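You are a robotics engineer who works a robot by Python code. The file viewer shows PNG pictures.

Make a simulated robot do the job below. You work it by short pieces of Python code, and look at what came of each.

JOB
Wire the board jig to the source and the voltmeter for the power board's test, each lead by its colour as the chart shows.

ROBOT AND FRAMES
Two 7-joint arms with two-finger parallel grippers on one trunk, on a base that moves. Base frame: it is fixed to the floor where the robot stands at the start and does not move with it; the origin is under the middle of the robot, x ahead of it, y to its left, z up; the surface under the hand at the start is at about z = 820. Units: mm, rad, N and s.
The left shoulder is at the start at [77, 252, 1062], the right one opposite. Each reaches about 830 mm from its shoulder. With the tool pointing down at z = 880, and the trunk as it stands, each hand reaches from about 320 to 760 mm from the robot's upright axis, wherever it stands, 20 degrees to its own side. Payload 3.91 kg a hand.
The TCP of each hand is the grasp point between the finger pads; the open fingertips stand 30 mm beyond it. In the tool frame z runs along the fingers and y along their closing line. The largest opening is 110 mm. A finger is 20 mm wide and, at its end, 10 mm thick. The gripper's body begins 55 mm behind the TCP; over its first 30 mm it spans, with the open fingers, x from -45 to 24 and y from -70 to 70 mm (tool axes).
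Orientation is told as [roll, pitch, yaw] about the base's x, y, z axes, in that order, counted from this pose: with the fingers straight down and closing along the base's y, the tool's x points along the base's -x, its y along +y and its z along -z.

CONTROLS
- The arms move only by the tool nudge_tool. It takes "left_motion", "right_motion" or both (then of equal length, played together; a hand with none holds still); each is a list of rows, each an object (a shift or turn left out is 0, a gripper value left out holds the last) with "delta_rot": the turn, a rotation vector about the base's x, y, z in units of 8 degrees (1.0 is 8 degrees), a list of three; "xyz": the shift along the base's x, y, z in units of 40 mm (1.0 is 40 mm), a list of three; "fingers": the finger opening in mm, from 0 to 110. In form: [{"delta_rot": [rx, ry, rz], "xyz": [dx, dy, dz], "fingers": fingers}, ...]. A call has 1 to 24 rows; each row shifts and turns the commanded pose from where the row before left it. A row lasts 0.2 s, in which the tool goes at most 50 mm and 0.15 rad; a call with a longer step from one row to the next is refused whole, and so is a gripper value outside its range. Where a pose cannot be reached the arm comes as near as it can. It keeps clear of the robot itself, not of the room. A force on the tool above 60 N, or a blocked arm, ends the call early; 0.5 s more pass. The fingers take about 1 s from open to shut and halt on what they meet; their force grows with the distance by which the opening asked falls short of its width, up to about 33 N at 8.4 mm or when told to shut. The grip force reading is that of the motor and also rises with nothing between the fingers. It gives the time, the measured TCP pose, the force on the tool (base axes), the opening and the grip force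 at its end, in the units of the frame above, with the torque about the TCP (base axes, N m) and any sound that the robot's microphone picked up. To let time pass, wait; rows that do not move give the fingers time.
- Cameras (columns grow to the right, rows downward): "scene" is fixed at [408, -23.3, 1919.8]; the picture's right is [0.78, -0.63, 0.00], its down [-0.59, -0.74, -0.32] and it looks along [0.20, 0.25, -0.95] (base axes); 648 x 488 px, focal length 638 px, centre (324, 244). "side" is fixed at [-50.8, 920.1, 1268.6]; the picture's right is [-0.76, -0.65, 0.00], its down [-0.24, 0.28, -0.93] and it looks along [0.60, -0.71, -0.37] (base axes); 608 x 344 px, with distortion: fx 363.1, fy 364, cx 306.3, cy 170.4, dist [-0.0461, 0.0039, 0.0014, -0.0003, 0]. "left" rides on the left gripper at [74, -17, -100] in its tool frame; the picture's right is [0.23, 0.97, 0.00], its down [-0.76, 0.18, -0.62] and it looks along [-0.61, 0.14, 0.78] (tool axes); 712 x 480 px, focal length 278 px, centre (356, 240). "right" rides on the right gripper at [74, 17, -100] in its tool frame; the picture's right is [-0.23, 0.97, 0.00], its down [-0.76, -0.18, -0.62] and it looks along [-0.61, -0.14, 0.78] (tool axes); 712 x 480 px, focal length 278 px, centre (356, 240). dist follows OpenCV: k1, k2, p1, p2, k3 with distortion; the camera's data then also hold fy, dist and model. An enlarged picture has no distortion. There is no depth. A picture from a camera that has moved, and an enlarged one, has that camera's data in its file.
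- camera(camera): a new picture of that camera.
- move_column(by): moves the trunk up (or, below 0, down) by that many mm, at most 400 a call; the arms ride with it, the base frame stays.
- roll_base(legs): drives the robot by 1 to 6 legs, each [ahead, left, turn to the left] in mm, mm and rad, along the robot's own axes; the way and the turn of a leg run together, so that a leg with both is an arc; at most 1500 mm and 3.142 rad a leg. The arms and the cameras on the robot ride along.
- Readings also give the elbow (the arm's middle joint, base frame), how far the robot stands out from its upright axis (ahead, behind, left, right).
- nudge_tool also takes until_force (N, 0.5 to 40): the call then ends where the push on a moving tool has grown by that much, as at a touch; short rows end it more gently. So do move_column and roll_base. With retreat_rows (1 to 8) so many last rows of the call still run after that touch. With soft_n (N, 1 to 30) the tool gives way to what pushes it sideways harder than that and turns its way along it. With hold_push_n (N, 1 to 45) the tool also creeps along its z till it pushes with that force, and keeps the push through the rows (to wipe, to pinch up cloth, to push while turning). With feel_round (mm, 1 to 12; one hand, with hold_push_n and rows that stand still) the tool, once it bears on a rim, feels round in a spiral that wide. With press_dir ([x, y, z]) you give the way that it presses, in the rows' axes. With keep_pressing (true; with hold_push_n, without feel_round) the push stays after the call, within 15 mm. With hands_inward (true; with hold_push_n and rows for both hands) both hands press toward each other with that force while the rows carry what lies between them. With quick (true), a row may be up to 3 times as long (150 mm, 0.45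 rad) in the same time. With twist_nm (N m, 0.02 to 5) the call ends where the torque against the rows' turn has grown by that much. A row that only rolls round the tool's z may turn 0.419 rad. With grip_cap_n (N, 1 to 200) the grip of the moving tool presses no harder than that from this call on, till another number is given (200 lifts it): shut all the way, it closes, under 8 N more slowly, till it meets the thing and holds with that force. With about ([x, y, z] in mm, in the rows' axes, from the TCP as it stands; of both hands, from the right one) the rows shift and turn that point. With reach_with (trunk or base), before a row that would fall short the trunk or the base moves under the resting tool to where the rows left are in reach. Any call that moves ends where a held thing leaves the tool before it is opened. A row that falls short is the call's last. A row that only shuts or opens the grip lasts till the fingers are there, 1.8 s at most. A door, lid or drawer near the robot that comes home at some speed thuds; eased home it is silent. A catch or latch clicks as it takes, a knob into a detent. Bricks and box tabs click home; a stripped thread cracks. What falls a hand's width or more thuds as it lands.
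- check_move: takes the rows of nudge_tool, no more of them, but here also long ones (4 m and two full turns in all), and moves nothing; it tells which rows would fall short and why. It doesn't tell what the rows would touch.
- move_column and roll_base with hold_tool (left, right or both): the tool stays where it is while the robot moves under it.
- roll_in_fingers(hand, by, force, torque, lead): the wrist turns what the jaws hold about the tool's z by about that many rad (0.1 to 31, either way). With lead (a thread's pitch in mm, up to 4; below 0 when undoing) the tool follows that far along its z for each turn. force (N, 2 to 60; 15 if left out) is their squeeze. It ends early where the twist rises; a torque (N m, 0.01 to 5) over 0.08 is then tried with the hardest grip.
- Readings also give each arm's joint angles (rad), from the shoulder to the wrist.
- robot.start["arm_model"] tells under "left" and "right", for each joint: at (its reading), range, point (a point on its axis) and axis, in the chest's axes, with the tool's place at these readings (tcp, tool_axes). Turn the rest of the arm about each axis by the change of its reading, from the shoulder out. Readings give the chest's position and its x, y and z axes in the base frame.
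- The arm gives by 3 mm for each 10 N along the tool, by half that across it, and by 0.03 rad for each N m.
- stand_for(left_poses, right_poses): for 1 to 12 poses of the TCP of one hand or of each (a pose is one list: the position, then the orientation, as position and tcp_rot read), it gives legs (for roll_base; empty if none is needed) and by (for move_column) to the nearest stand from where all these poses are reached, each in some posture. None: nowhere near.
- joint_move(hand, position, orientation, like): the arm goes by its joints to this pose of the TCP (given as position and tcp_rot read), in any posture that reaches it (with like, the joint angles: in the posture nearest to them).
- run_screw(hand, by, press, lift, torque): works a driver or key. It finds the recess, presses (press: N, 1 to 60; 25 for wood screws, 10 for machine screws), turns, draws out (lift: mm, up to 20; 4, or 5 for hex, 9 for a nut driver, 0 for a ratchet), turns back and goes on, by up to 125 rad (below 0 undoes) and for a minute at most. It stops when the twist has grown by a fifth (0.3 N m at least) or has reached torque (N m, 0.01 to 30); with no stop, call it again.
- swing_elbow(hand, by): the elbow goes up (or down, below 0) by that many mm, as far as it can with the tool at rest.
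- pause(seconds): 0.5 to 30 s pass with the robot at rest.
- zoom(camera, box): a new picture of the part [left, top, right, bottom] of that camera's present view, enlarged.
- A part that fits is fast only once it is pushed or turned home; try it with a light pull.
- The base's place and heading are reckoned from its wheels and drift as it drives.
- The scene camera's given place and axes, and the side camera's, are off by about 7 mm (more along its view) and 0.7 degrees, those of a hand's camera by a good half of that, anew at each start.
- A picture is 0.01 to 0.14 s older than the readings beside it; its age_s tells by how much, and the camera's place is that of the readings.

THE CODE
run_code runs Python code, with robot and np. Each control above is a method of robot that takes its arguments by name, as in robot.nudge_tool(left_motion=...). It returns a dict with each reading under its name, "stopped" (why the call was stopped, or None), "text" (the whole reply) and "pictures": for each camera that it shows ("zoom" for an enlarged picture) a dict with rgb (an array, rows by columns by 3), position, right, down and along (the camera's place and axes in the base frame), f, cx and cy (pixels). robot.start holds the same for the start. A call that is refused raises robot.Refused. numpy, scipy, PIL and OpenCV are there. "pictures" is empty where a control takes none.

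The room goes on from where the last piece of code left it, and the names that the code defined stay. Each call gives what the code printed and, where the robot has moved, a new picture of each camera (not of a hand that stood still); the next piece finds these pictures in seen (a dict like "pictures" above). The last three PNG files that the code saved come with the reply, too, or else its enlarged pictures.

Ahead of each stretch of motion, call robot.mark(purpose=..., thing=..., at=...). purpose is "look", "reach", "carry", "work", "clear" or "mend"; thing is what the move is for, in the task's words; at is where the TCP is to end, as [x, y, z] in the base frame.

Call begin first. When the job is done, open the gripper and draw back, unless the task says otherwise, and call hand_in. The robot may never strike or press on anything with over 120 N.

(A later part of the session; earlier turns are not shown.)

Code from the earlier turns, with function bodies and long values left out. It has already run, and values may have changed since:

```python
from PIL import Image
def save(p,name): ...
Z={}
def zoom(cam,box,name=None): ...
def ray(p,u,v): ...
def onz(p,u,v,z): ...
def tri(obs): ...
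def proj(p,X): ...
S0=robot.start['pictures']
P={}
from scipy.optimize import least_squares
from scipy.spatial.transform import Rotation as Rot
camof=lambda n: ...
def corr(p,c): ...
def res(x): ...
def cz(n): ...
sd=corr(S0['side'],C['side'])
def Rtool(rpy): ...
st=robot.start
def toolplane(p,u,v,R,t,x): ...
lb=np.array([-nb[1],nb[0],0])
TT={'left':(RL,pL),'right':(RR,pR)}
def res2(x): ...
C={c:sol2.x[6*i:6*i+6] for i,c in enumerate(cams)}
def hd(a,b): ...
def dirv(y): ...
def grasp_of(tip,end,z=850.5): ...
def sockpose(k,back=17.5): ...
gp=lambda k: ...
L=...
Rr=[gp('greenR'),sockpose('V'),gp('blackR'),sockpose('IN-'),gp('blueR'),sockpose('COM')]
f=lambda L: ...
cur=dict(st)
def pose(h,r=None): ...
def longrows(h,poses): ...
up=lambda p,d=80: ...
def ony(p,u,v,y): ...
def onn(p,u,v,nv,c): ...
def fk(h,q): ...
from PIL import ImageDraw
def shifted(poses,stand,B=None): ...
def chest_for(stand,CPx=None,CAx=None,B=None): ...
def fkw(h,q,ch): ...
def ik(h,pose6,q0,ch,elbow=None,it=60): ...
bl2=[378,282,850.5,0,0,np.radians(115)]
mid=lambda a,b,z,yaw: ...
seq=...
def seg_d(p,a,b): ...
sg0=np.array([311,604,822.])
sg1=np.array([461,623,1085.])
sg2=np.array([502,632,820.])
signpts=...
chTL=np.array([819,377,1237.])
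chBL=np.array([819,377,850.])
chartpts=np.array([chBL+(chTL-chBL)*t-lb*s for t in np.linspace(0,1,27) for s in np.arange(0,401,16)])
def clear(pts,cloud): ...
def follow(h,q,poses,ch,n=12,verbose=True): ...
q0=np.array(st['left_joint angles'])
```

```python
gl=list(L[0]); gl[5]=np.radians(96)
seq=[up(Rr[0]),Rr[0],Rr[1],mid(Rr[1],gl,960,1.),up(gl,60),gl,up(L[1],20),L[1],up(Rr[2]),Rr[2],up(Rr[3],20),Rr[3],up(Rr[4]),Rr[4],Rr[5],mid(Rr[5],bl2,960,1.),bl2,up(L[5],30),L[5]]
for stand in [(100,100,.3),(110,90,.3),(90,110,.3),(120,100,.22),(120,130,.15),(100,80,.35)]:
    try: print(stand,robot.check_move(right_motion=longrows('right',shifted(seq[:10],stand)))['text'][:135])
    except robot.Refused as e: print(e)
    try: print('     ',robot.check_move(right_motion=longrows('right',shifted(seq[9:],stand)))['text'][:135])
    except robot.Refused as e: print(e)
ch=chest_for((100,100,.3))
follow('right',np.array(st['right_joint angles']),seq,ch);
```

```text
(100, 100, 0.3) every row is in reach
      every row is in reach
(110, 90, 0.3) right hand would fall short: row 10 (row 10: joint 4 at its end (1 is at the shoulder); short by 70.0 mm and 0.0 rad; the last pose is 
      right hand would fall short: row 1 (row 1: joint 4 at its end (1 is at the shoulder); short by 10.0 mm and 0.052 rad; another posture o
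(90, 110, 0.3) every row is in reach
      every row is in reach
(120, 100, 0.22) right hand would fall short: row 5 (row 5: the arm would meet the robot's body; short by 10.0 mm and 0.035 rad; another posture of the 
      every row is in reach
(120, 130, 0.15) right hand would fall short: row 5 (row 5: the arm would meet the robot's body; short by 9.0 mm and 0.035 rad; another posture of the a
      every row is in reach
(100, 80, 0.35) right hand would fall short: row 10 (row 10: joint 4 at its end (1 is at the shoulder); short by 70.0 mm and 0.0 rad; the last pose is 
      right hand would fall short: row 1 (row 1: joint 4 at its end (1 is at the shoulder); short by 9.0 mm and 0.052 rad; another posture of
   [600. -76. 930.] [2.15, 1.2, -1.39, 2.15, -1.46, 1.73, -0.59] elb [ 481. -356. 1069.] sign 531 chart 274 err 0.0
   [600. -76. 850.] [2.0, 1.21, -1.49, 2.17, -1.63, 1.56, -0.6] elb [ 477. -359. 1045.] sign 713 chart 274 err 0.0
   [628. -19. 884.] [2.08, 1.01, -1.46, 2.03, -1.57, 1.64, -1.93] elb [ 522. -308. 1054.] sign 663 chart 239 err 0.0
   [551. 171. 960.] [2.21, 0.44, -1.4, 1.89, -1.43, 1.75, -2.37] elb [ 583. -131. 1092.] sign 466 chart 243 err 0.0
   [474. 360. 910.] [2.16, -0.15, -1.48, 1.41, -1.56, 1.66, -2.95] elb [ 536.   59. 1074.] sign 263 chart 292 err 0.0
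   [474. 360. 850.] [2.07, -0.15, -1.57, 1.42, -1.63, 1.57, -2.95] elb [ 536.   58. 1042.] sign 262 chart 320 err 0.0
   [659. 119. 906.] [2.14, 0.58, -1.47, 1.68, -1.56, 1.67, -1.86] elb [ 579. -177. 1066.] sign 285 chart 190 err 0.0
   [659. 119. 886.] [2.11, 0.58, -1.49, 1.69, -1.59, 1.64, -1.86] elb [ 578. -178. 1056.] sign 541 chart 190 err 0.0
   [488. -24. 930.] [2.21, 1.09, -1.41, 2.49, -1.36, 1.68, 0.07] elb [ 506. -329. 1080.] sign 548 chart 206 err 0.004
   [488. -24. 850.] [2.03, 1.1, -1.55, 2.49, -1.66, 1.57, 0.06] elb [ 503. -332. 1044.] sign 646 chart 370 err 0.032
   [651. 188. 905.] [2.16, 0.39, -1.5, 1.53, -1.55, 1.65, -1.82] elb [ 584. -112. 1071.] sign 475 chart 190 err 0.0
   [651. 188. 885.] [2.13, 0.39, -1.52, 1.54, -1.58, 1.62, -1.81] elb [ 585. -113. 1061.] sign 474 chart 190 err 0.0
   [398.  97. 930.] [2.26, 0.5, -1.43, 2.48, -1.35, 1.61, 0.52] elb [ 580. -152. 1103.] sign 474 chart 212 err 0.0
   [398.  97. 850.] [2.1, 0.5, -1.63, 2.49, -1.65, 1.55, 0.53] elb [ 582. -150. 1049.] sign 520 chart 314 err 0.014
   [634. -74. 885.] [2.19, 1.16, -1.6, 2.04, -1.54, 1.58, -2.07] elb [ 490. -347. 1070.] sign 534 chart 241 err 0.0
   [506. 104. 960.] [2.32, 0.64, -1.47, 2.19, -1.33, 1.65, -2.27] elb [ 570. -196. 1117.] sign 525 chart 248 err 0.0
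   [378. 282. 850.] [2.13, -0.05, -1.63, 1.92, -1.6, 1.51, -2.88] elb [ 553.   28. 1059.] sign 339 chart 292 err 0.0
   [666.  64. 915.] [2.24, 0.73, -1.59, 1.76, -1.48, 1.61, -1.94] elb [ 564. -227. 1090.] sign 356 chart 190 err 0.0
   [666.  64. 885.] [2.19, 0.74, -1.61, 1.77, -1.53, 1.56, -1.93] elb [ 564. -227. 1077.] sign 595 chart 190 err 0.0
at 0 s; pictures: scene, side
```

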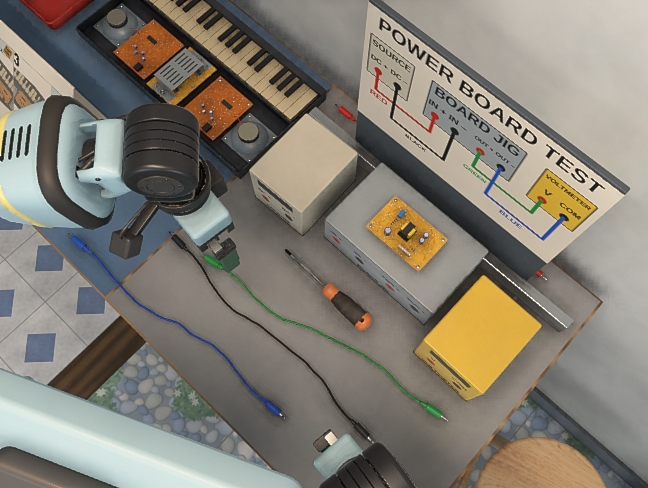

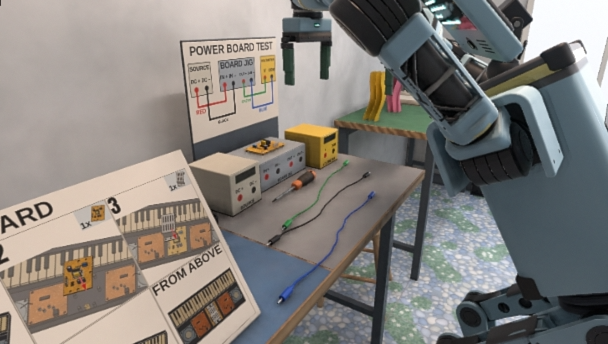

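```python
for stand in [(80,110,.3),(80,120,.3),(75,100,.33),(70,110,.33),(80,100,.3),(90,110,.27)]:
    print(stand,robot.check_move(right_motion=longrows('right',shifted(seq[:10],stand)))['text'][:135])
    print('     ',robot.check_move(right_motion=longrows('right',shifted(seq[9:],stand)))['text'][:135])
    sh=fkw('right',st['right_joint angles'],chest_for(stand))[2][1]
    print('      ',sh,[round(np.linalg.norm(np.array(p[:3])+[0,0,190]-sh)) for p in (Rr[2],Rr[4],gl)])
print(np.linalg.norm(np.subtract(*fk('right',[2,1,-1.5,2.513,-1.5,1.5,0])[2][[1,5]])))
```

```text
(80, 110, 0.3) every row is in reach
      every row is in reach
       [ 230.3 -104.4 1062. ] [271, 263, 525]
(80, 120, 0.3) every row is in reach
      every row is in reach
       [ 230.3  -94.4 1062. ] [268, 256, 516]
(75, 100, 0.33) every row is in reach
      every row is in reach
       [ 231.7 -109.8 1062. ] [271, 266, 529]
(70, 110, 0.33) every row is in reach
      every row is in reach
       [ 226.7  -99.8 1062. ] [273, 262, 523]
(80, 100, 0.3) every row is in reach
      every row is in reach
       [ 230.3 -114.4 1062. ] [274, 271, 534]
(90, 110, 0.27) every row is in reach
      every row is in reach
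       [ 233.8 -108.8 1062. ] [269, 264, 527]
256.10065289890304
at 0 s; pictures: scene, side
```

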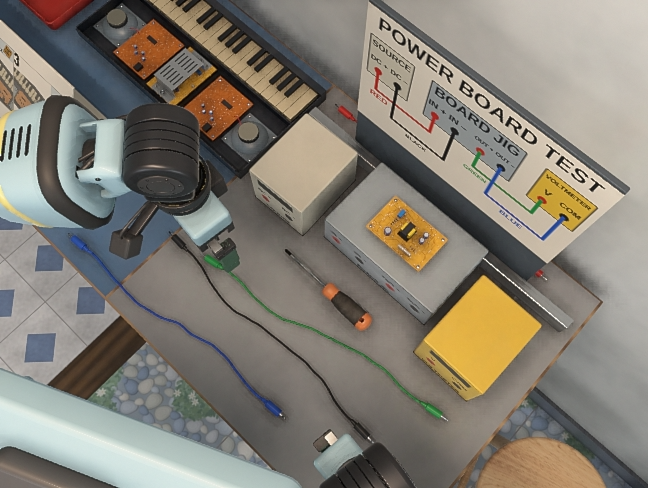

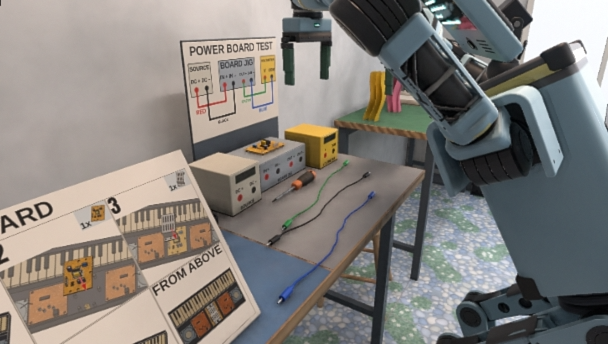

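```python
# hand-camera corrections expressed in the camera's own axes
def camR(p): return np.array([p['right'],p['down'],p['along']]).T
HC={h:(camR(S0[h]).T@C[h][:3],camR(S0[h]).T@C[h][3:]) for h in('left','right')}
def fix(p,cam):
    if cam in HC:
        R=camR(p); return corr(p,np.r_[R@HC[cam][0],R@HC[cam][1]])
    return corr(p,C[cam])
def upd(r,show=True):
    global cur
    cur={**cur,**{k:v for k,v in r.items() if k!='pictures'}}
    if show: print('\n'.join(l for l in r['text'].split('\n') if not l.startswith(('chest axes','stands','trunk tr'))))
    return r
def zf(cam,box,name=None):
    p=fix(robot.zoom(camera=cam,box=[int(round(b)) for b in box])['pictures']['zoom'],cam)
    if name: Z[name]=p
    return p
robot.mark(purpose='reach',thing='green lead',at=[592,-78,851])
r=upd(robot.roll_base(legs=[[95,87,0.313]]))
```

```text
t: 1.8
left_position: [436.7, 520.5, 1185.1]
left_tcp_rot: [0.001, 0.0, 0.318]
left_force: [0.2, -0.1, -1.3]
left_ft_torque: [0.01, -0.03, 0.04]
left_finger_gap: 110.0
left_finger_force: 0.1
left_joint angles: [0.066, 2.44, 0.941, 1.527, 2.314, -1.778, 0.644]
left_elbow: [150.3, 596.9, 1291.1]
right_position: [507.1, 164.7, 1121.0]
right_tcp_rot: [0.0, 0.001, 0.317]
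right_force: [0.0, -0.8, 0.2]
right_ft_torque: [0.01, 0.02, 0.02]
right_finger_gap: 109.8
right_finger_force: 0.1
right_joint angles: [2.436, 0.36, -1.168, 1.716, -1.18, 2.009, -1.635]
right_elbow: [547.8, -109.7, 1166.9]
robot x, y, heading: [77.7, 99.5, 0.317]
chest position: [137.1, 118.8, 1072.9]
at 2 s; pictures: scene, right, left, side
```

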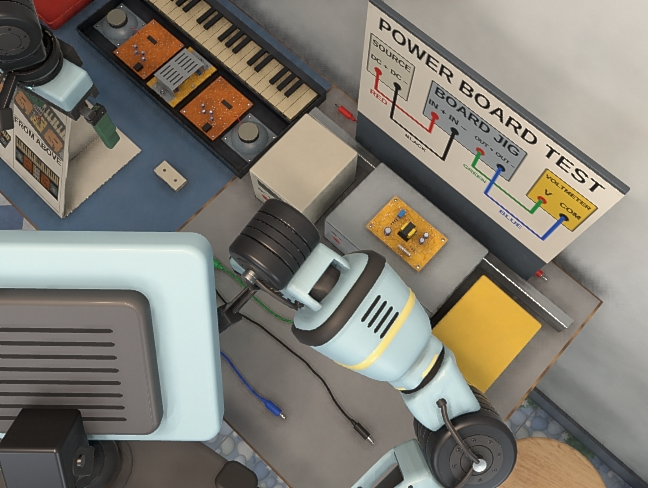

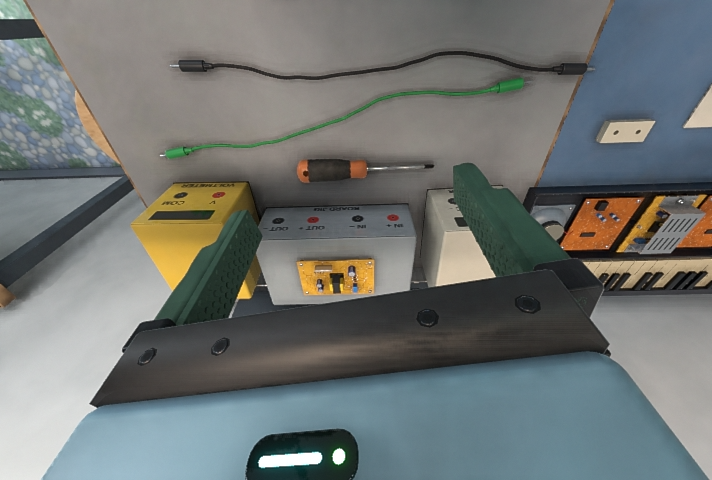

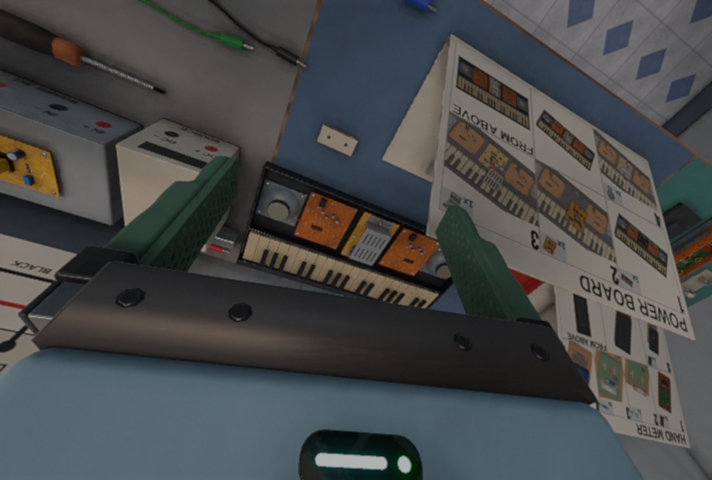

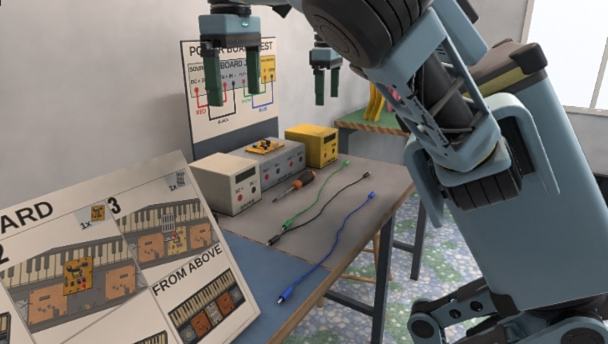

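```python
def show(items,name='m.png',cols=2,gain=1.):
    ims=[]
    for p,pts in items:
        im=Image.fromarray(np.clip(p['rgb']*gain,0,255).astype(np.uint8)); d=ImageDraw.Draw(im)
        for X in pts:
            u,v=proj(p,X); d.line([u-7,v,u-2,v],fill='cyan'); d.line([u+2,v,u+7,v],fill='cyan'); d.line([u,v-7,u,v-2],fill='cyan'); d.line([u,v+2,u,v+7],fill='cyan')
        ims.append(im)
    W=max(i.width for i in ims);H=max(i.height for i in ims); cols=min(cols,len(ims)); rows=-(-len(ims)//cols)
    M=Image.new('RGB',(W*cols,H*rows))
    for i,im in enumerate(ims): M.paste(im,((i%cols)*W,(i//cols)*H))
    M.save(name)
for h in('left','right'):
    print(h,Rtool(cur[h+'_tcp_rot']).T@(seen[h]['position']-cur[h+'_position']),(Rtool(cur[h+'_tcp_rot']).T@camR(seen[h])).round(3).tolist())
    print(h,(Rtool(st[h+'_tcp_rot']).T@camR(S0[h])).round(3).tolist())
a=zf('right',[140,130,290,231],'ra');b=zf('right',[260,150,440,271],'rb');c=zf('right',[470,40,620,141],'rc');d=zf('left',[40,60,240,195],'la')
show([(x,list(P.values())) for x in(a,b,c,d)],gain=1.2)
```

```text
left [  73.5  -17.2 -101.2] [[0.227, -0.761, -0.608], [0.974, 0.179, 0.141], [0.002, -0.624, 0.782]]
left [[0.229, -0.761, -0.606], [0.973, 0.179, 0.144], [-0.001, -0.623, 0.782]]
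right [ 74.9  17.7 -96.6] [[-0.228, -0.761, -0.607], [0.974, -0.177, -0.143], [0.001, -0.624, 0.782]]
right [[-0.227, -0.763, -0.606], [0.974, -0.179, -0.139], [-0.003, -0.621, 0.783]]
at 2 s; pictures: m.png
```

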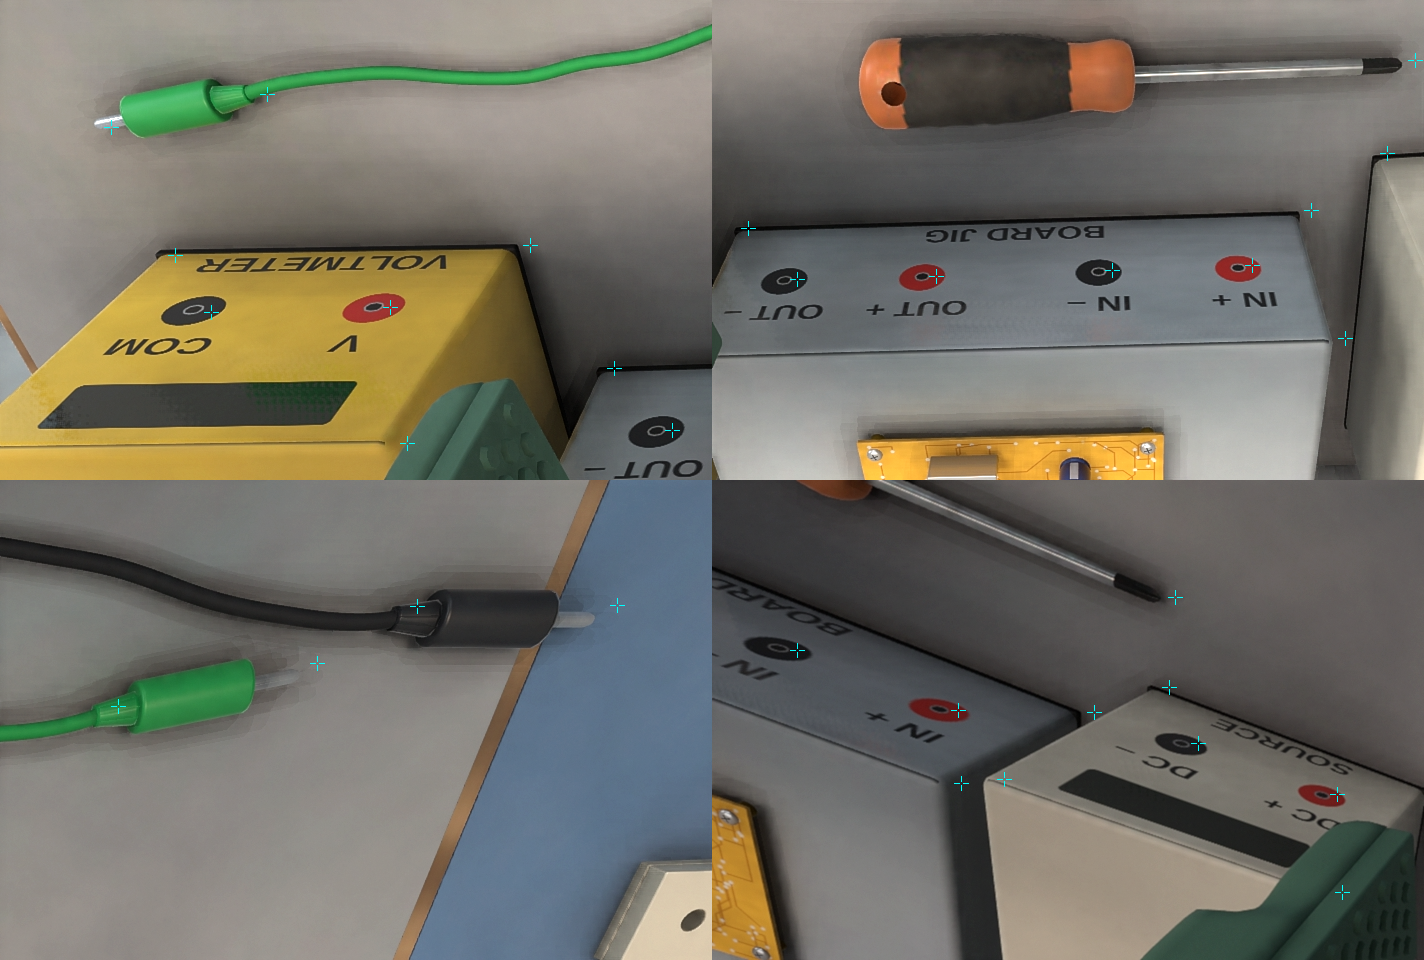

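```python
def fitdrift(ob,Pm):
    def T(x,X): return Rot.from_euler('z',x[2]).apply(X-[600,150,0])+[600+x[0],150+x[1],x[3]]
    s=least_squares(lambda x:np.r_[np.concatenate([(proj(Z[n],T(x,Pm[k]))-[u,v])/2 for n,k,u,v in ob]),x[3]/.3],np.zeros(4),loss='soft_l1',x_scale=[1,1,.002,1])
    print('drift',s.x[:2],np.degrees(s.x[2]).round(2),s.x[3].round(1),'res',(s.fun[:-1]*2).round(0))
    x=s.x.copy(); x[3]=0
    return x,(lambda X:T(x,np.array(X,float)))
ob=[('ra','COM',194,310),('ra','V',374,307),('ra','OUT-',656,431),('ra','greenRtip',95,125),('ra','greenRend',249,93),
('rb','OUT-',72,281),('rb','OUT+',210,277),('rb','IN-',386,272),('rb','IN+',526,268),('rb','sdtip',690,65),
('rc','greenLtip',297,197),('rc','greenLend',95,236),('rc','blackLtip',595,139),('rc','blackLend',392,139),
('la','IN-',66,169),('la','IN+',227,229),('la','DC-',469,264),('la','DC+',609,315)]
P0=dict(P)
dx1,T1=fitdrift(ob,P0)
P={k:T1(v) for k,v in P0.items()}
yawS,yawJ,yawV=np.radians([9.3,7.1,6.3])+dx1[2]
for k in('V','COM','OUT+','greenRtip','greenRend','vTR','vTL'): print(k,P[k])
print(onz(Z['ra'],95,125,826),onz(Z['ra'],249,93,826))
```

```text
drift [ 1.5 -5.2] -0.37 0.0 res [-1.  1. -1.  1. -1.  0. -1.  0.  1.  0. -1. -0. -0.  1. -0.  1. -1.  1.
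 -1.  0. -1. -2.  3.  0. -1.  1.  3.  1.  3. -2.  3. -1.  2. -2.  3. -1.]
V [645.5 -22.4 859.9]
COM [651.3 -77.9 860.1]
OUT+ [678.  115.4 861. ]
greenRtip [ 608.9 -111.7  825.1]
greenRend [594.5 -61.2 824.8]
vTR [ 655.5 -108.3  931.3]
vTL [643.8   8.5 931.1]
[ 608.4 -110.8  826. ] [594.  -60.8 826. ]
at 2 s; pictures: none, as the robot has not moved
```

```python
from scipy.interpolate import PchipInterpolator
CMD={}
def getcmd(h):
    if h in CMD: return np.array(CMD[h],float)
    return np.r_[cur[h+'_position'],cur[h+'_tcp_rot']].astype(float)
def mkrows(h,wps,fing=None,step=40,rstep=.135,n=None,ease=True,fing_by=.7):
    W=np.array([getcmd(h)]+[np.array(w,float) for w in wps])
    d=np.diff(W,axis=0); c=np.maximum(np.linalg.norm(d[:,:3],axis=1)/step,np.linalg.norm(d[:,3:],axis=1)/rstep); c=np.maximum(c,1e-3)
    s=np.r_[0,np.cumsum(c)]
    F=PchipInterpolator(s,W) if len(W)>2 else (lambda t:W[0]+np.outer(t/s[-1],W[1]-W[0]))
    N=n or max(1,int(np.ceil(s[-1])))
    while True:
        w=np.ones(N)
        if ease and N>=4: w[0]=.6; w[-1]=.4; w[-2]=.8
        t=np.r_[0,np.cumsum(w)]/w.sum()*s[-1]; Q=F(t); Rs=Rot.from_euler('xyz',Q[:,3:])
        dp=np.diff(Q[:,:3],axis=0); dr=(Rs[1:]*Rs[:-1].inv()).as_rotvec()
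        if n or (np.linalg.norm(dp,axis=1).max()<=min(49,step*1.2) and np.linalg.norm(dr,axis=1).max()<=.147): break
        N+=1
    rows=[{'xyz':(dp[i]/40).tolist(),'delta_rot':(dr[i]/np.radians(8)).tolist()} for i in range(N)]
    if fing is not None:
        g0=min(110,cur[h+'_finger_gap']); m=max(1,int(N*fing_by))
        for i in range(N): rows[i]['fingers']=float(g0+(fing-g0)*min(1,(i+1)/m))
    return rows,W[-1]
PICS={}
def run(h,rows,end,showtxt=False,**kw):
    r=upd(robot.nudge_tool(**{h+'_motion':rows},**kw),showtxt)
    if r['stopped'] or end is None: CMD.pop(h,None)
    else: CMD[h]=np.array(end)
    rep(h,r,end); return r
def rep(h,r,end=None):
    print(h,'t',r['t'],'pos',np.array(r[h+'_position']),'rot',np.degrees(r[h+'_tcp_rot']),'F',r[h+'_force'],'gap',r[h+'_finger_gap'],r[h+'_finger_force'],'elb',np.round(r[h+'_elbow']),'stop',r['stopped'])
    if end is not None: print('    err',np.array(r[h+'_position'])-end[:3],np.degrees(np.array(r[h+'_tcp_rot'])-end[3:]),'q',np.round(r[h+'_joint angles'],2).tolist())
    ex=[l for l in r['text'].split('\n') if not l.startswith(('t:','left_','right_','chest','stands','trunk tr','robot x'))]
    if ex: print('   ',ex)
def go(h,wps,fing=None,check=True,**kw):
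    mk={k:kw.pop(k) for k in('step','rstep','n','ease','fing_by') if k in kw}
    rows,end=mkrows(h,wps,fing,**mk)
    if check:
        for i in range(0,len(rows),24):
            if i: break
            t=robot.check_move(**{h+'_motion':rows[:24]})['text']
            if 'every row' not in t: print('NOT MOVED',t); return None
    while len(rows)>24:
        r=run(h,rows[:24],None,**kw); rows=rows[24:]
        if r['stopped']: return r
    return run(h,rows,end,**kw)
def pz(p,yaw,roll=0,pitch=0): return [p[0],p[1],p[2],roll,pitch,yaw]
yg=np.radians(-80)
r=go('right',[pz([575,-40,985],np.radians(-55)),pz([589,-82,905],yg)],fing=50)
```

```text
right t 4.8 pos [586.4 -82.4 905.6] rot [  0.   -0.1 -79.9] F [0.4, -0.9, 0.7] gap 49.8 0.0 elb [ 456. -362. 1090.] stop None
    err [-2.6 -0.4  0.6] [ 0.  -0.1  0.1] q [2.38, 1.23, -1.73, 2.15, -1.47, 1.58, -0.51]
    ["right joints allow a turn about the tool's z of: [3.491, -2.443]"]
at 5 s; pictures: scene, right, side
```

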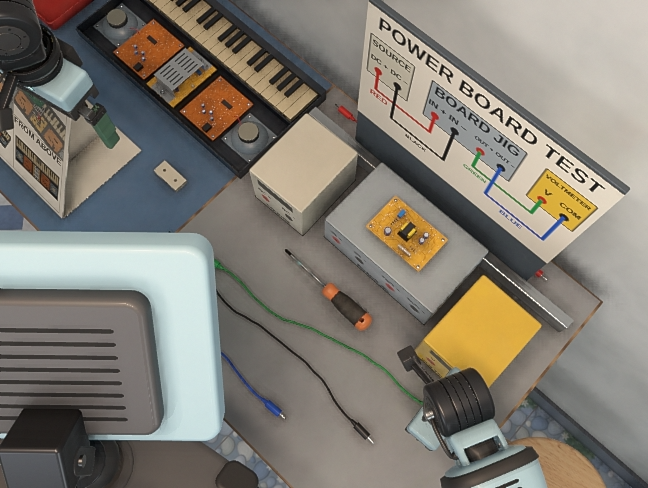

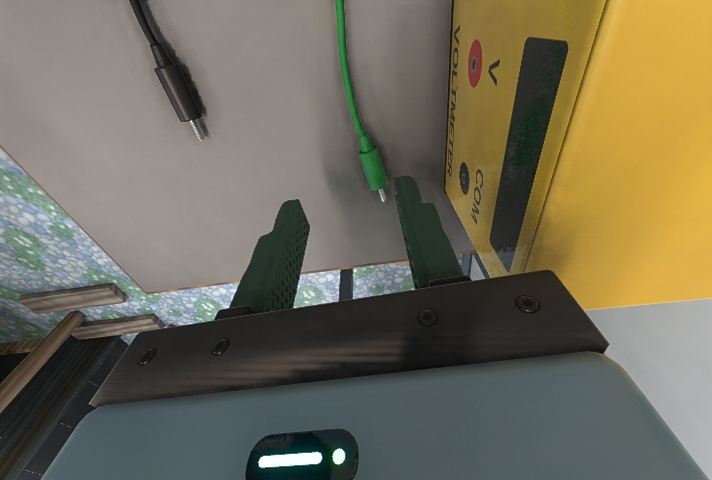

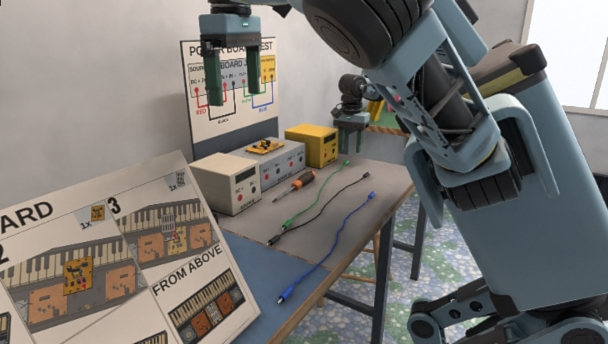

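```python
TC={}
for h in('left','right'):
    q=corr(S0[h],C[h]); R,t=TT[h]; TC[h]=(R.T@(q['position']-t),R.T@camR(q))
    print(h,TC[h][0])
def toolcam(p,h):
    q=dict(p); t,R=TC[h]; q['position']=t; q['right'],q['down'],q['along']=R[:,0],R[:,1],R[:,2]; return q
def worldcam(p,h,pose6=None):
    pose6=np.r_[cur[h+'_position'],cur[h+'_tcp_rot']] if pose6 is None else pose6
    Rt=Rtool(pose6[3:]); q=dict(p); t,R=TC[h]; R=Rt@R; q['position']=Rt@t+pose6[:3]; q['right'],q['down'],q['along']=R[:,0],R[:,1],R[:,2]; return q
LOG=[]
def logpose(h):
    Rt=Rtool(cur[h+'_tcp_rot']); ch=(np.array(cur['chest position']),np.array(cur['chest axes']).T)
    t,R,_,_=fkw(h,cur[h+'_joint angles'],ch); p=robot.camera(camera=h)['pictures'][h]
    LOG.append((h,Rt.T@(p['position']-cur[h+'_position'])))
    print('read',np.array(cur[h+'_position']),'fk',t,'viacam',p['position']-Rt@np.mean([l[1] for l in LOG if l[0]==h],axis=0),'cit',LOG[-1][1])
LOG+= [('right',np.array([72.8,17.1,-98.6])),('right',np.array([74.9,17.7,-96.6])),('left',np.array([73.5,-16.6,-102.3])),('left',np.array([73.5,-17.2,-101.2]))]
logpose('right')
def zh(h,box,name=None,pose6=None):
    p=worldcam(robot.zoom(camera=h,box=[int(round(b)) for b in box])['pictures']['zoom'],h,pose6)
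    if name: Z[name]=p
    return p
a=zh('right',[320,115,500,236],'ra'); b=zh('right',[420,20,600,141],'rb'); c=zh('right',[120,30,300,151],'rc'); d=zf('side',[310,90,400,180],'sa')
show([(x,list(P.values())) for x in(a,b,c)]+[(d,[])])
```

```text
left [ 73.8 -13.1 -98.9]
right [  76.    20.8 -100.2]
read [586.4 -82.4 905.6] fk [587.  -82.6 906. ] viacam [585.9 -82.4 906.6] cit [ 74.   16.7 -99. ]
at 5 s; pictures: m.png
```

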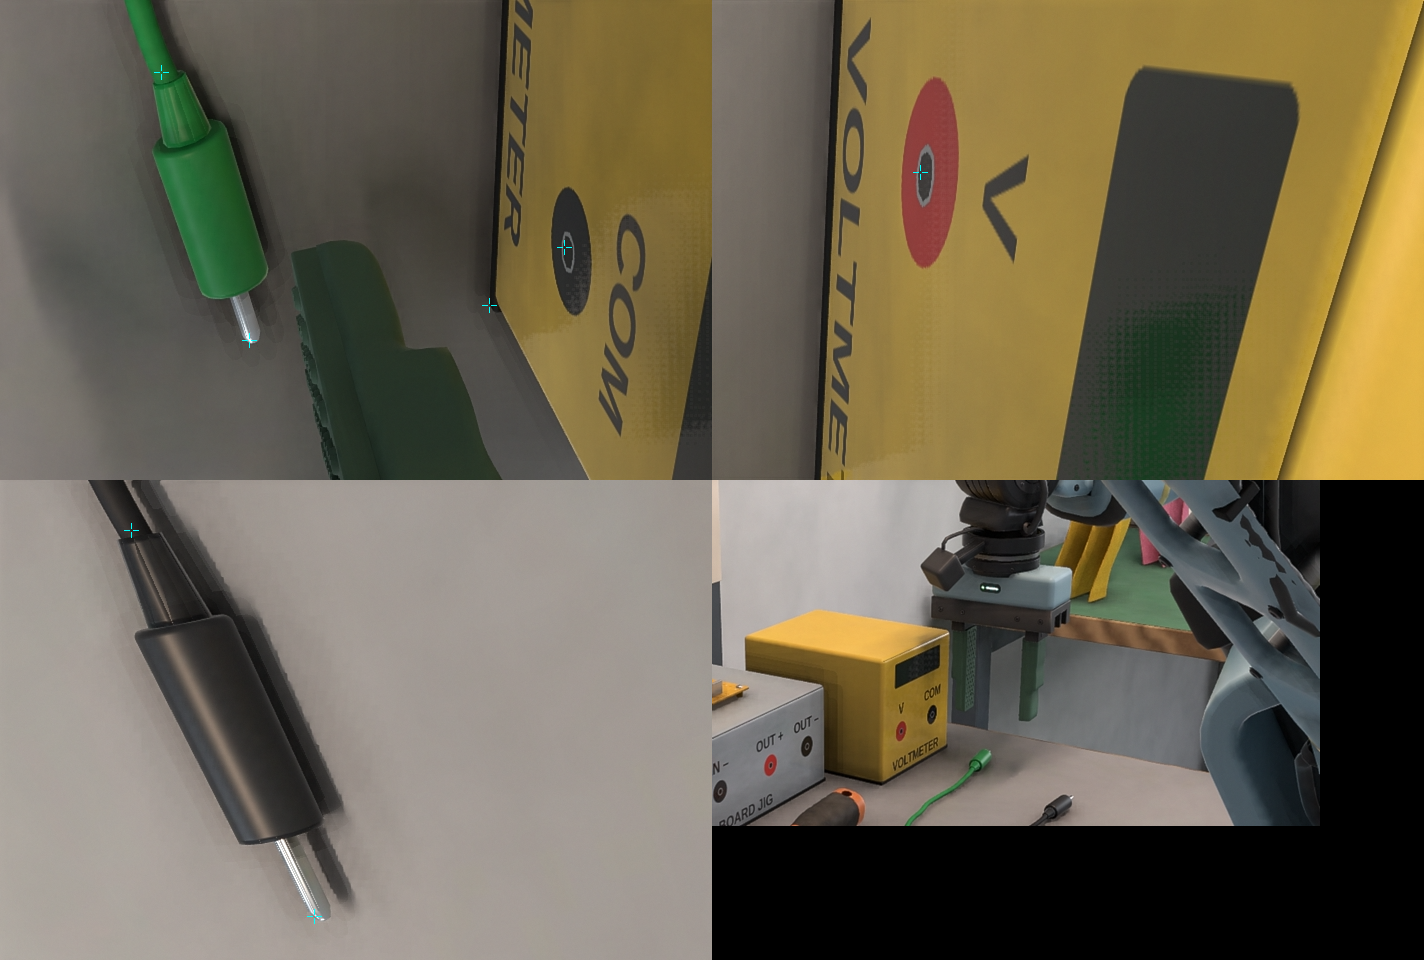

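```python
def est(h,verbose=False):
    Rt=Rtool(cur[h+'_tcp_rot']); ch=(np.array(cur['chest position']),np.array(cur['chest axes']).T)
    t,R,_,_=fkw(h,cur[h+'_joint angles'],ch); p=robot.camera(camera=h)['pictures'][h]
    c=Rt.T@(p['position']-cur[h+'_position'])
    if np.abs(c-LOG[-1][1]).max()>1e-6: LOG.append((h,c))
    v=p['position']-Rt@np.mean([l[1] for l in LOG if l[0]==h],axis=0)
    e=np.r_[(np.array(cur[h+'_position'])+v+t)/3,cur[h+'_tcp_rot']]
    if verbose: print('read',np.array(cur[h+'_position']),'fk',t,'viacam',v)
    return e
def plug_from(p,tip,end,z=826.3):
    a=onz(p,*tip,z); b=onz(p,*end,z); y=hd(a,b); g=a-dirv(y)*31.5
    print('tip',a,'end',b,'len',np.linalg.norm(a-b).round(1),'yaw',np.degrees(y).round(1),'grasp',g); return g,y
g,y=plug_from(Z['ra'],(251,343),(169,76))
plug_from(Z['rc'],(324,439),(140,57))
print('body front',onz(Z['rc'],282,356,826.3),'rear',onz(Z['rc'],184,146,826.3))
CMD['right']=est('right',True)
r=go('right',[pz([590,-82,880],yg),pz([590,-82,851],yg)],step=22)
```

```text
tip [ 609.2 -111.6  826.3] end [595.6 -61.4 826.3] len 52.0 yaw -74.9 grasp [601.  -81.2 826.3]
tip [492.4 -60.  826.3] end [488.2  -8.9 826.3] len 51.2 yaw -85.3 grasp [489.8 -28.6 826.3]
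body front [491.  -47.1 826.3] rear [489.2 -19.1 826.3]
read [586.4 -82.4 905.6] fk [587.  -82.6 906. ] viacam [585.9 -82.4 906.6]
right t 5.6 pos [590.4 -81.8 850.8] rot [ -0.1  -0.2 -79.9] F [-2.6, -2.2, 3.6] gap 49.7 0.0 elb [ 461. -357. 1076.] stop None
    err [ 0.4  0.2 -0.2] [-0.1 -0.2  0.1] q [2.28, 1.22, -1.81, 2.13, -1.58, 1.46, -0.52]
    ["right joints allow a turn about the tool's z of: [3.491, -2.443]"]
at 6 s; pictures: scene, right, side
```

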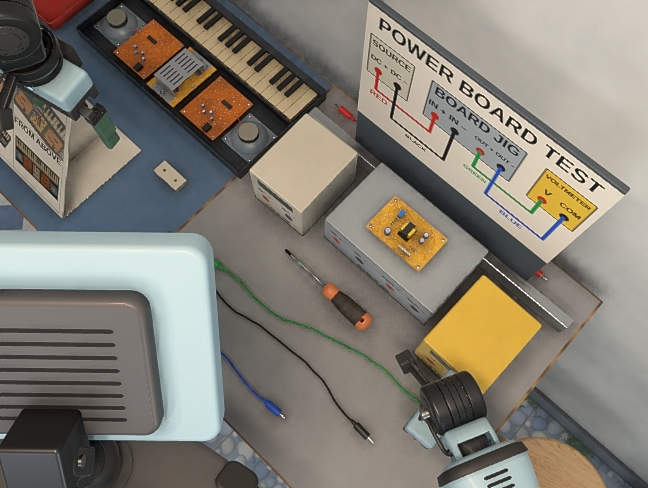

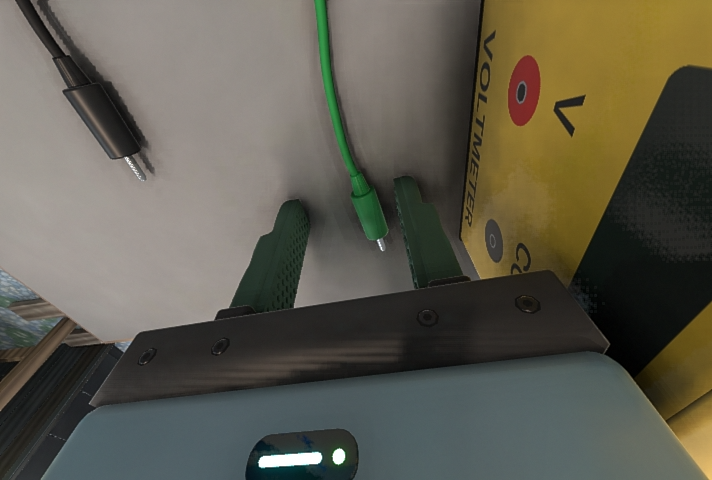

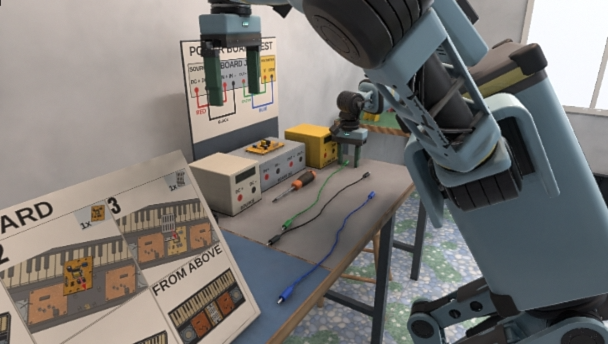

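```python
print(cur['right_force'],cur['right_ft_torque'])
e=est('right',True)
a=zh('right',[270,150,450,271],'rd',e); b=zh('right',[440,40,620,161],'re',e); c=zh('right',[30,50,230,190],'rf',e); d=zf('side',[310,105,390,180],'sa')
show([(x,list(P.values())) for x in(a,b,c)]+[(d,[])])
```

```text
[-2.6, -2.2, 3.6] [0.02, -0.08, -0.05]
read [590.4 -81.8 850.8] fk [591.4 -81.8 849.8] viacam [590.  -82.6 850.6]
at 6 s; pictures: m.png
```

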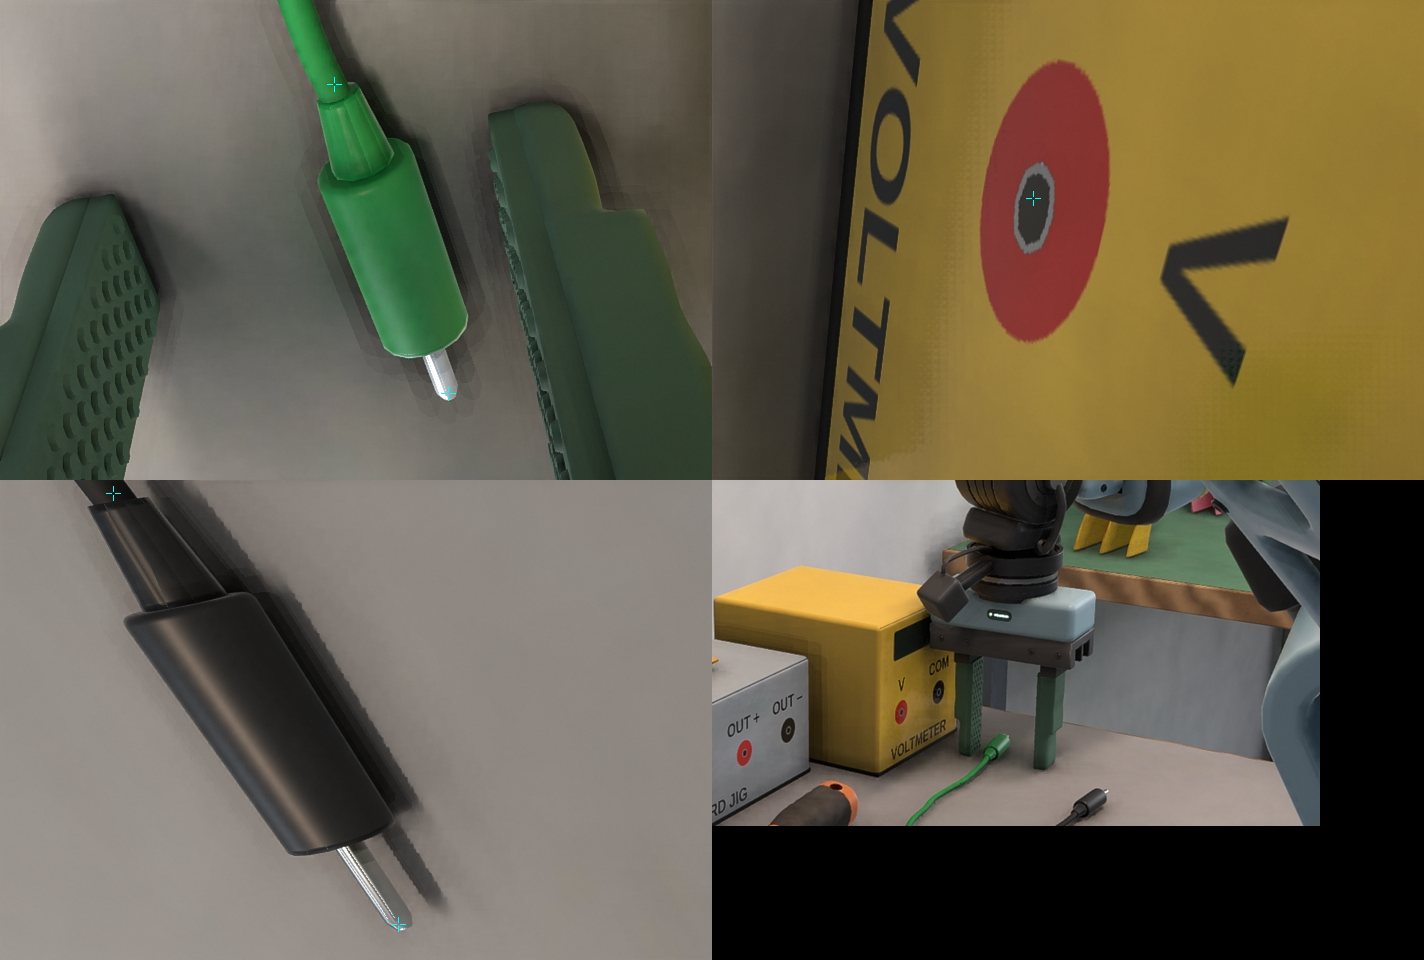

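```python
def grip(h,dz=0.,f=0):
    c=getcmd(h); c2=c.copy(); c2[2]+=dz
    rows=([{'xyz':[0,0,dz/40],'fingers':float(cur[h+'_finger_gap'])-8}] if dz else [])+[{'fingers':f}]
    return run(h,rows,c2)
r=grip('right',0.9)
e=est('right',True)
a=zh('right',[290,150,440,271],'rd',e); d=zf('side',[320,130,380,180],'sa')
Rt=Rtool(e[3:]); 
show([(a,[e[:3]+Rt@np.array(x) for x in[(-31.5,0,24.3),(20.5,0,24.3),(0,0,24.3)]]),(d,[])])
```

```text
right t 6.8 pos [590.5 -81.6 850.8] rot [  0.   -0.2 -79.9] F [0.4, -0.5, 1.1] gap 11.3 32.4 elb [ 461. -357. 1076.] stop None
    err [ 0.5  0.4 -1.1] [ 0.  -0.2  0.1] q [2.28, 1.22, -1.81, 2.13, -1.58, 1.46, -0.52]
    ["right joints allow a turn about the tool's z of: [3.491, -2.443]"]
read [590.5 -81.6 850.8] fk [591.2 -81.5 849.6] viacam [590.1 -82.2 850.6]
at 7 s; pictures: scene, right, side, m.png
```

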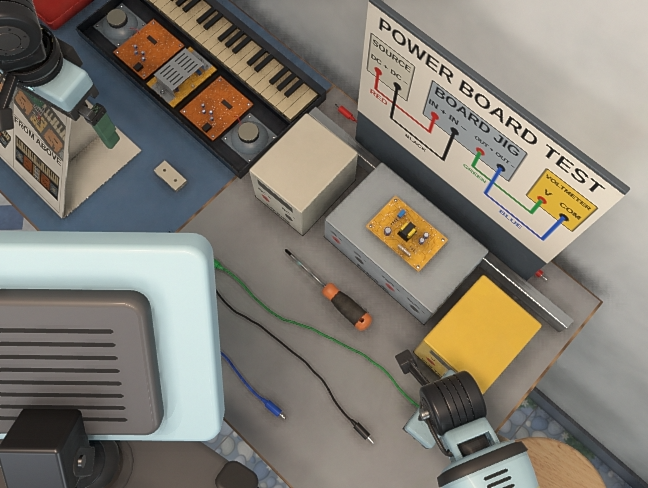

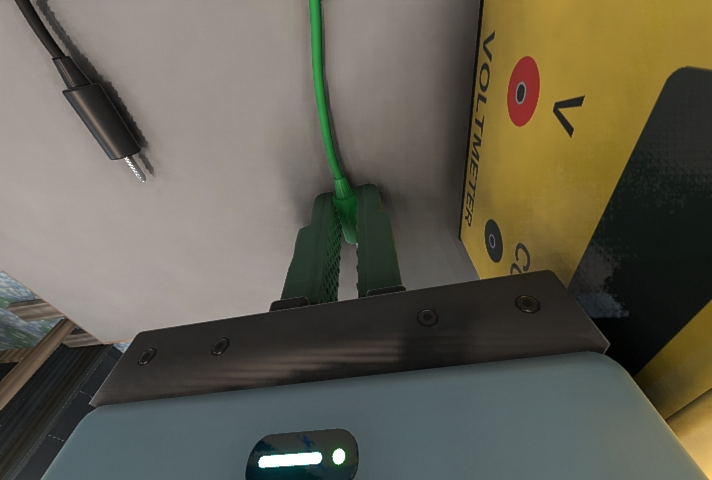

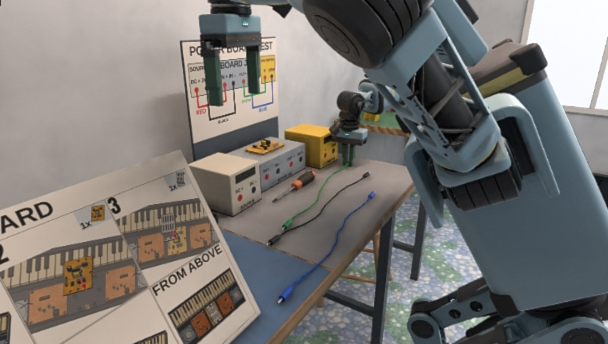

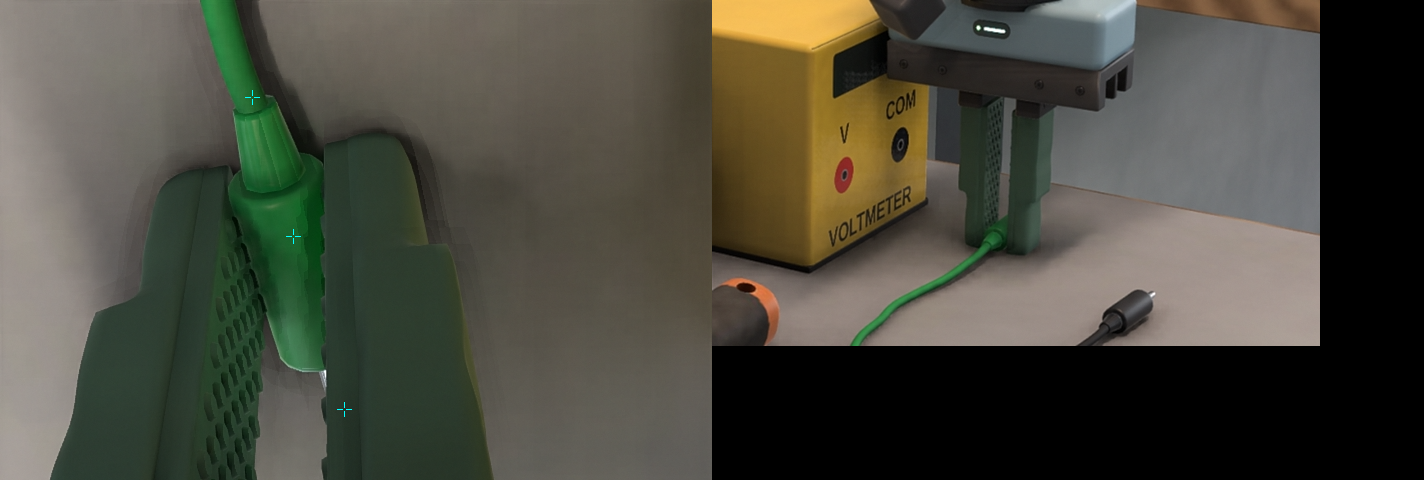

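```python
print(tri([(Z['rb'],213,175),(Z['re'],322,208)]), onn(Z['re'],322,208,dirv(yawV),P['V']@dirv(yawV)), onn(Z['rb'],213,175,dirv(yawV),P['V']@dirv(yawV)))
SV=np.array([645.6,-23.1,860.4]); zt=23.6
def pre(S,yaw,gap,tipx=31.5,zt=23.6,dz=0,dl=0): return pz(S-dirv(yaw)*(tipx+gap)+dirv(yaw+np.pi/2)*dl+[0,0,zt+dz],yaw)
robot.mark(purpose='carry',thing='green lead',at=[float(v) for v in pre(SV,yawV,-13)[:3]])
CMD['right']=e+[0,0,.5,0,0,0]
r=go('right',[pz([586,-76,878],np.radians(-70)),pz([584,-48,893],np.radians(-30)),pre(SV,yawV,20,dz=1),pre(SV,yawV,7)])
e=est('right',True); Rt=Rtool(e[3:])
a=zh('right',[290,170,440,291],'rd',e); d=zf('side',[315,120,375,170],'sa')
pts=[e[:3]+Rt@np.array(x) for x in[(-31.5,0,23.6),(20.5,0,23.6),(0,0,23.6)]]
show([(a,pts+[SV]),(d,[])])
```

```text
(array([646.2, -23. , 859.1]), [0.2, 0.2]) [645.5 -22.9 860.2] [645.5 -22.5 861.4]
right t 10.4 pos [607.9 -29.2 883. ] rot [-0.1  0.1  5.6] F [-0.7, 0.0, -0.8] gap 11.4 32.8 elb [ 498. -316. 1090.] stop None
    err [ 0.6 -2.1 -1. ] [-0.1  0.1 -0.4] q [2.3, 1.05, -1.74, 2.04, -1.5, 1.51, -1.94]
    ["right joints allow a turn about the tool's z of: [4.887, -1.047]"]
read [607.9 -29.2 883. ] fk [608.6 -30.6 883.5] viacam [607.8 -29.6 884.1]
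at 10 s; pictures: scene, right, side, m.png
```

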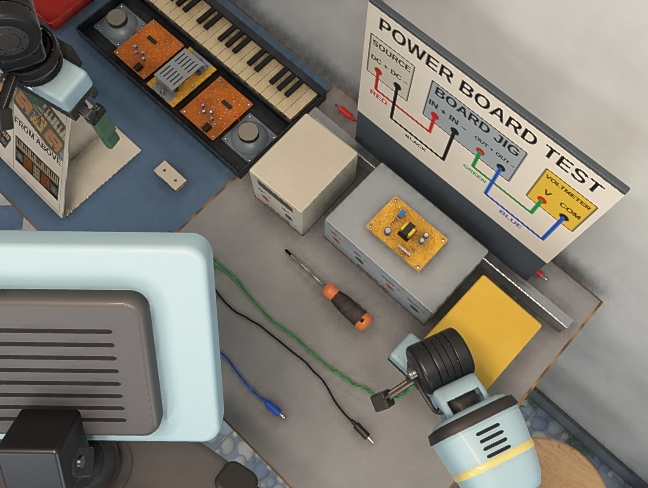

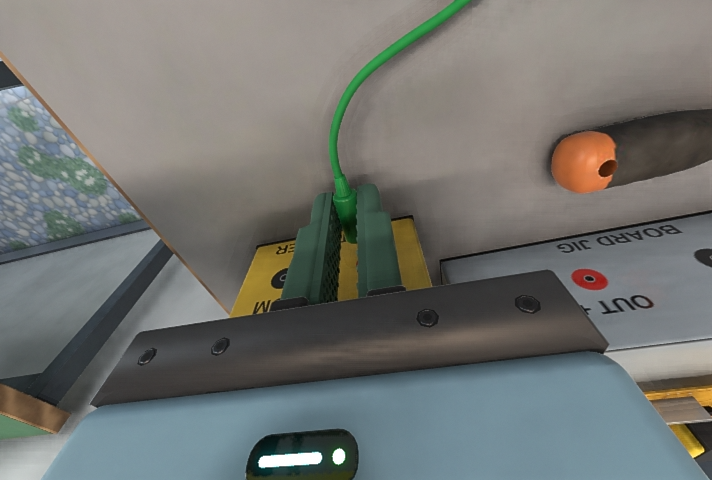

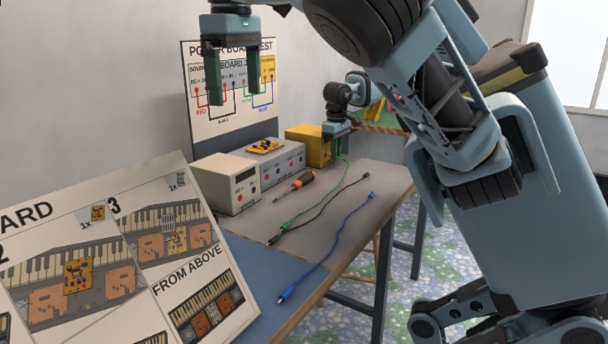

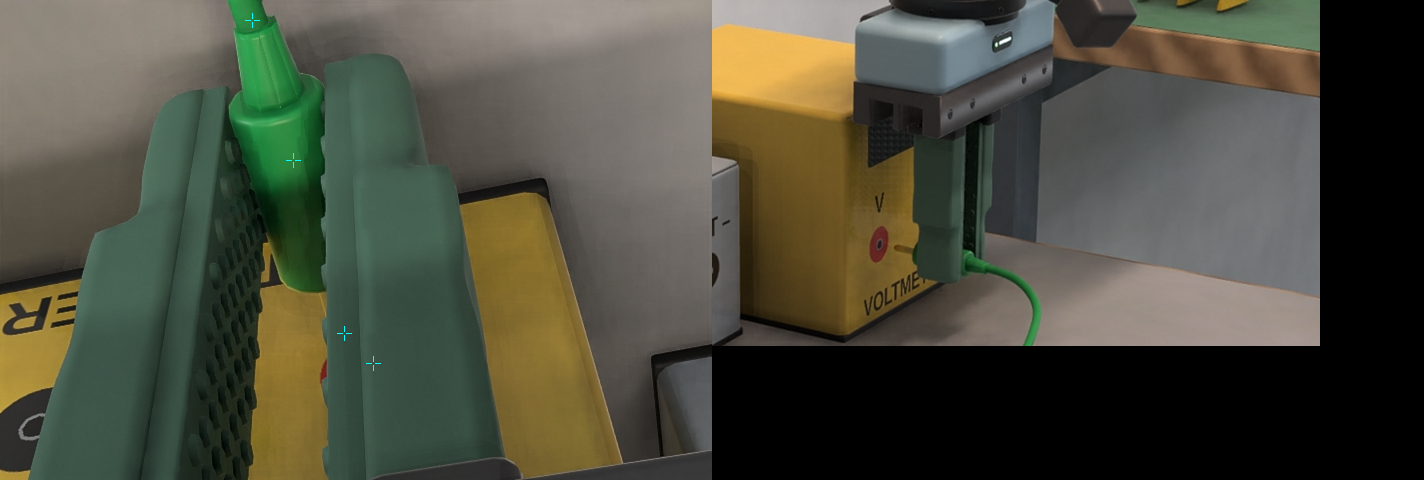

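```python
def ring(S,yaw,r,n=16): return [S+r*(np.cos(a)*dirv(yaw+np.pi/2)+np.sin(a)*np.array([0,0,1])) for a in np.linspace(0,2*np.pi,n,endpoint=False)]
print('ring r',[np.linalg.norm(onn(Z['re'],*uv,dirv(yawV),SV@dirv(yawV))-SV).round(1) for uv in[(347,61),(316,342),(398,170),(269,235),(329,163),(315,252),(328,172),(316,243)]])
a=zh('right',[310,200,460,301],'rd',e); b=zh('right',[520,220,670,321],'re',e); d=zf('side',[320,143,350,160],'sa'); c=zh('right',[230,230,380,331],'rf',e)
def dots(items,name='m.png',cols=2,gain=1.):
    its=[]
    for p,pts in items:
        im=Image.fromarray(p['rgb'].astype(np.uint8)); dd=ImageDraw.Draw(im)
        for X in pts:
            u,v=proj(p,X); dd.ellipse([u-1.2,v-1.2,u+1.2,v+1.2],fill='cyan')
        q=dict(p); q['rgb']=np.array(im); its.append((q,[]))
    show(its,name,cols,gain)
dots([(a,ring(SV,yawV,9)+[P['vBL'],P['jigBR']]),(b,ring(P['OUT+'],yawJ,9)+[P['OUT+']]),(c,ring(P['COM'],yawV,9)+[P['COM'],P['vBR']]),(d,[])])
```

```text
ring r [np.float64(9.3), np.float64(9.1), np.float64(9.5), np.float64(8.6), np.float64(3.1), np.float64(2.8), np.float64(2.5), np.float64(2.2)]
at 10 s; pictures: m.png
```

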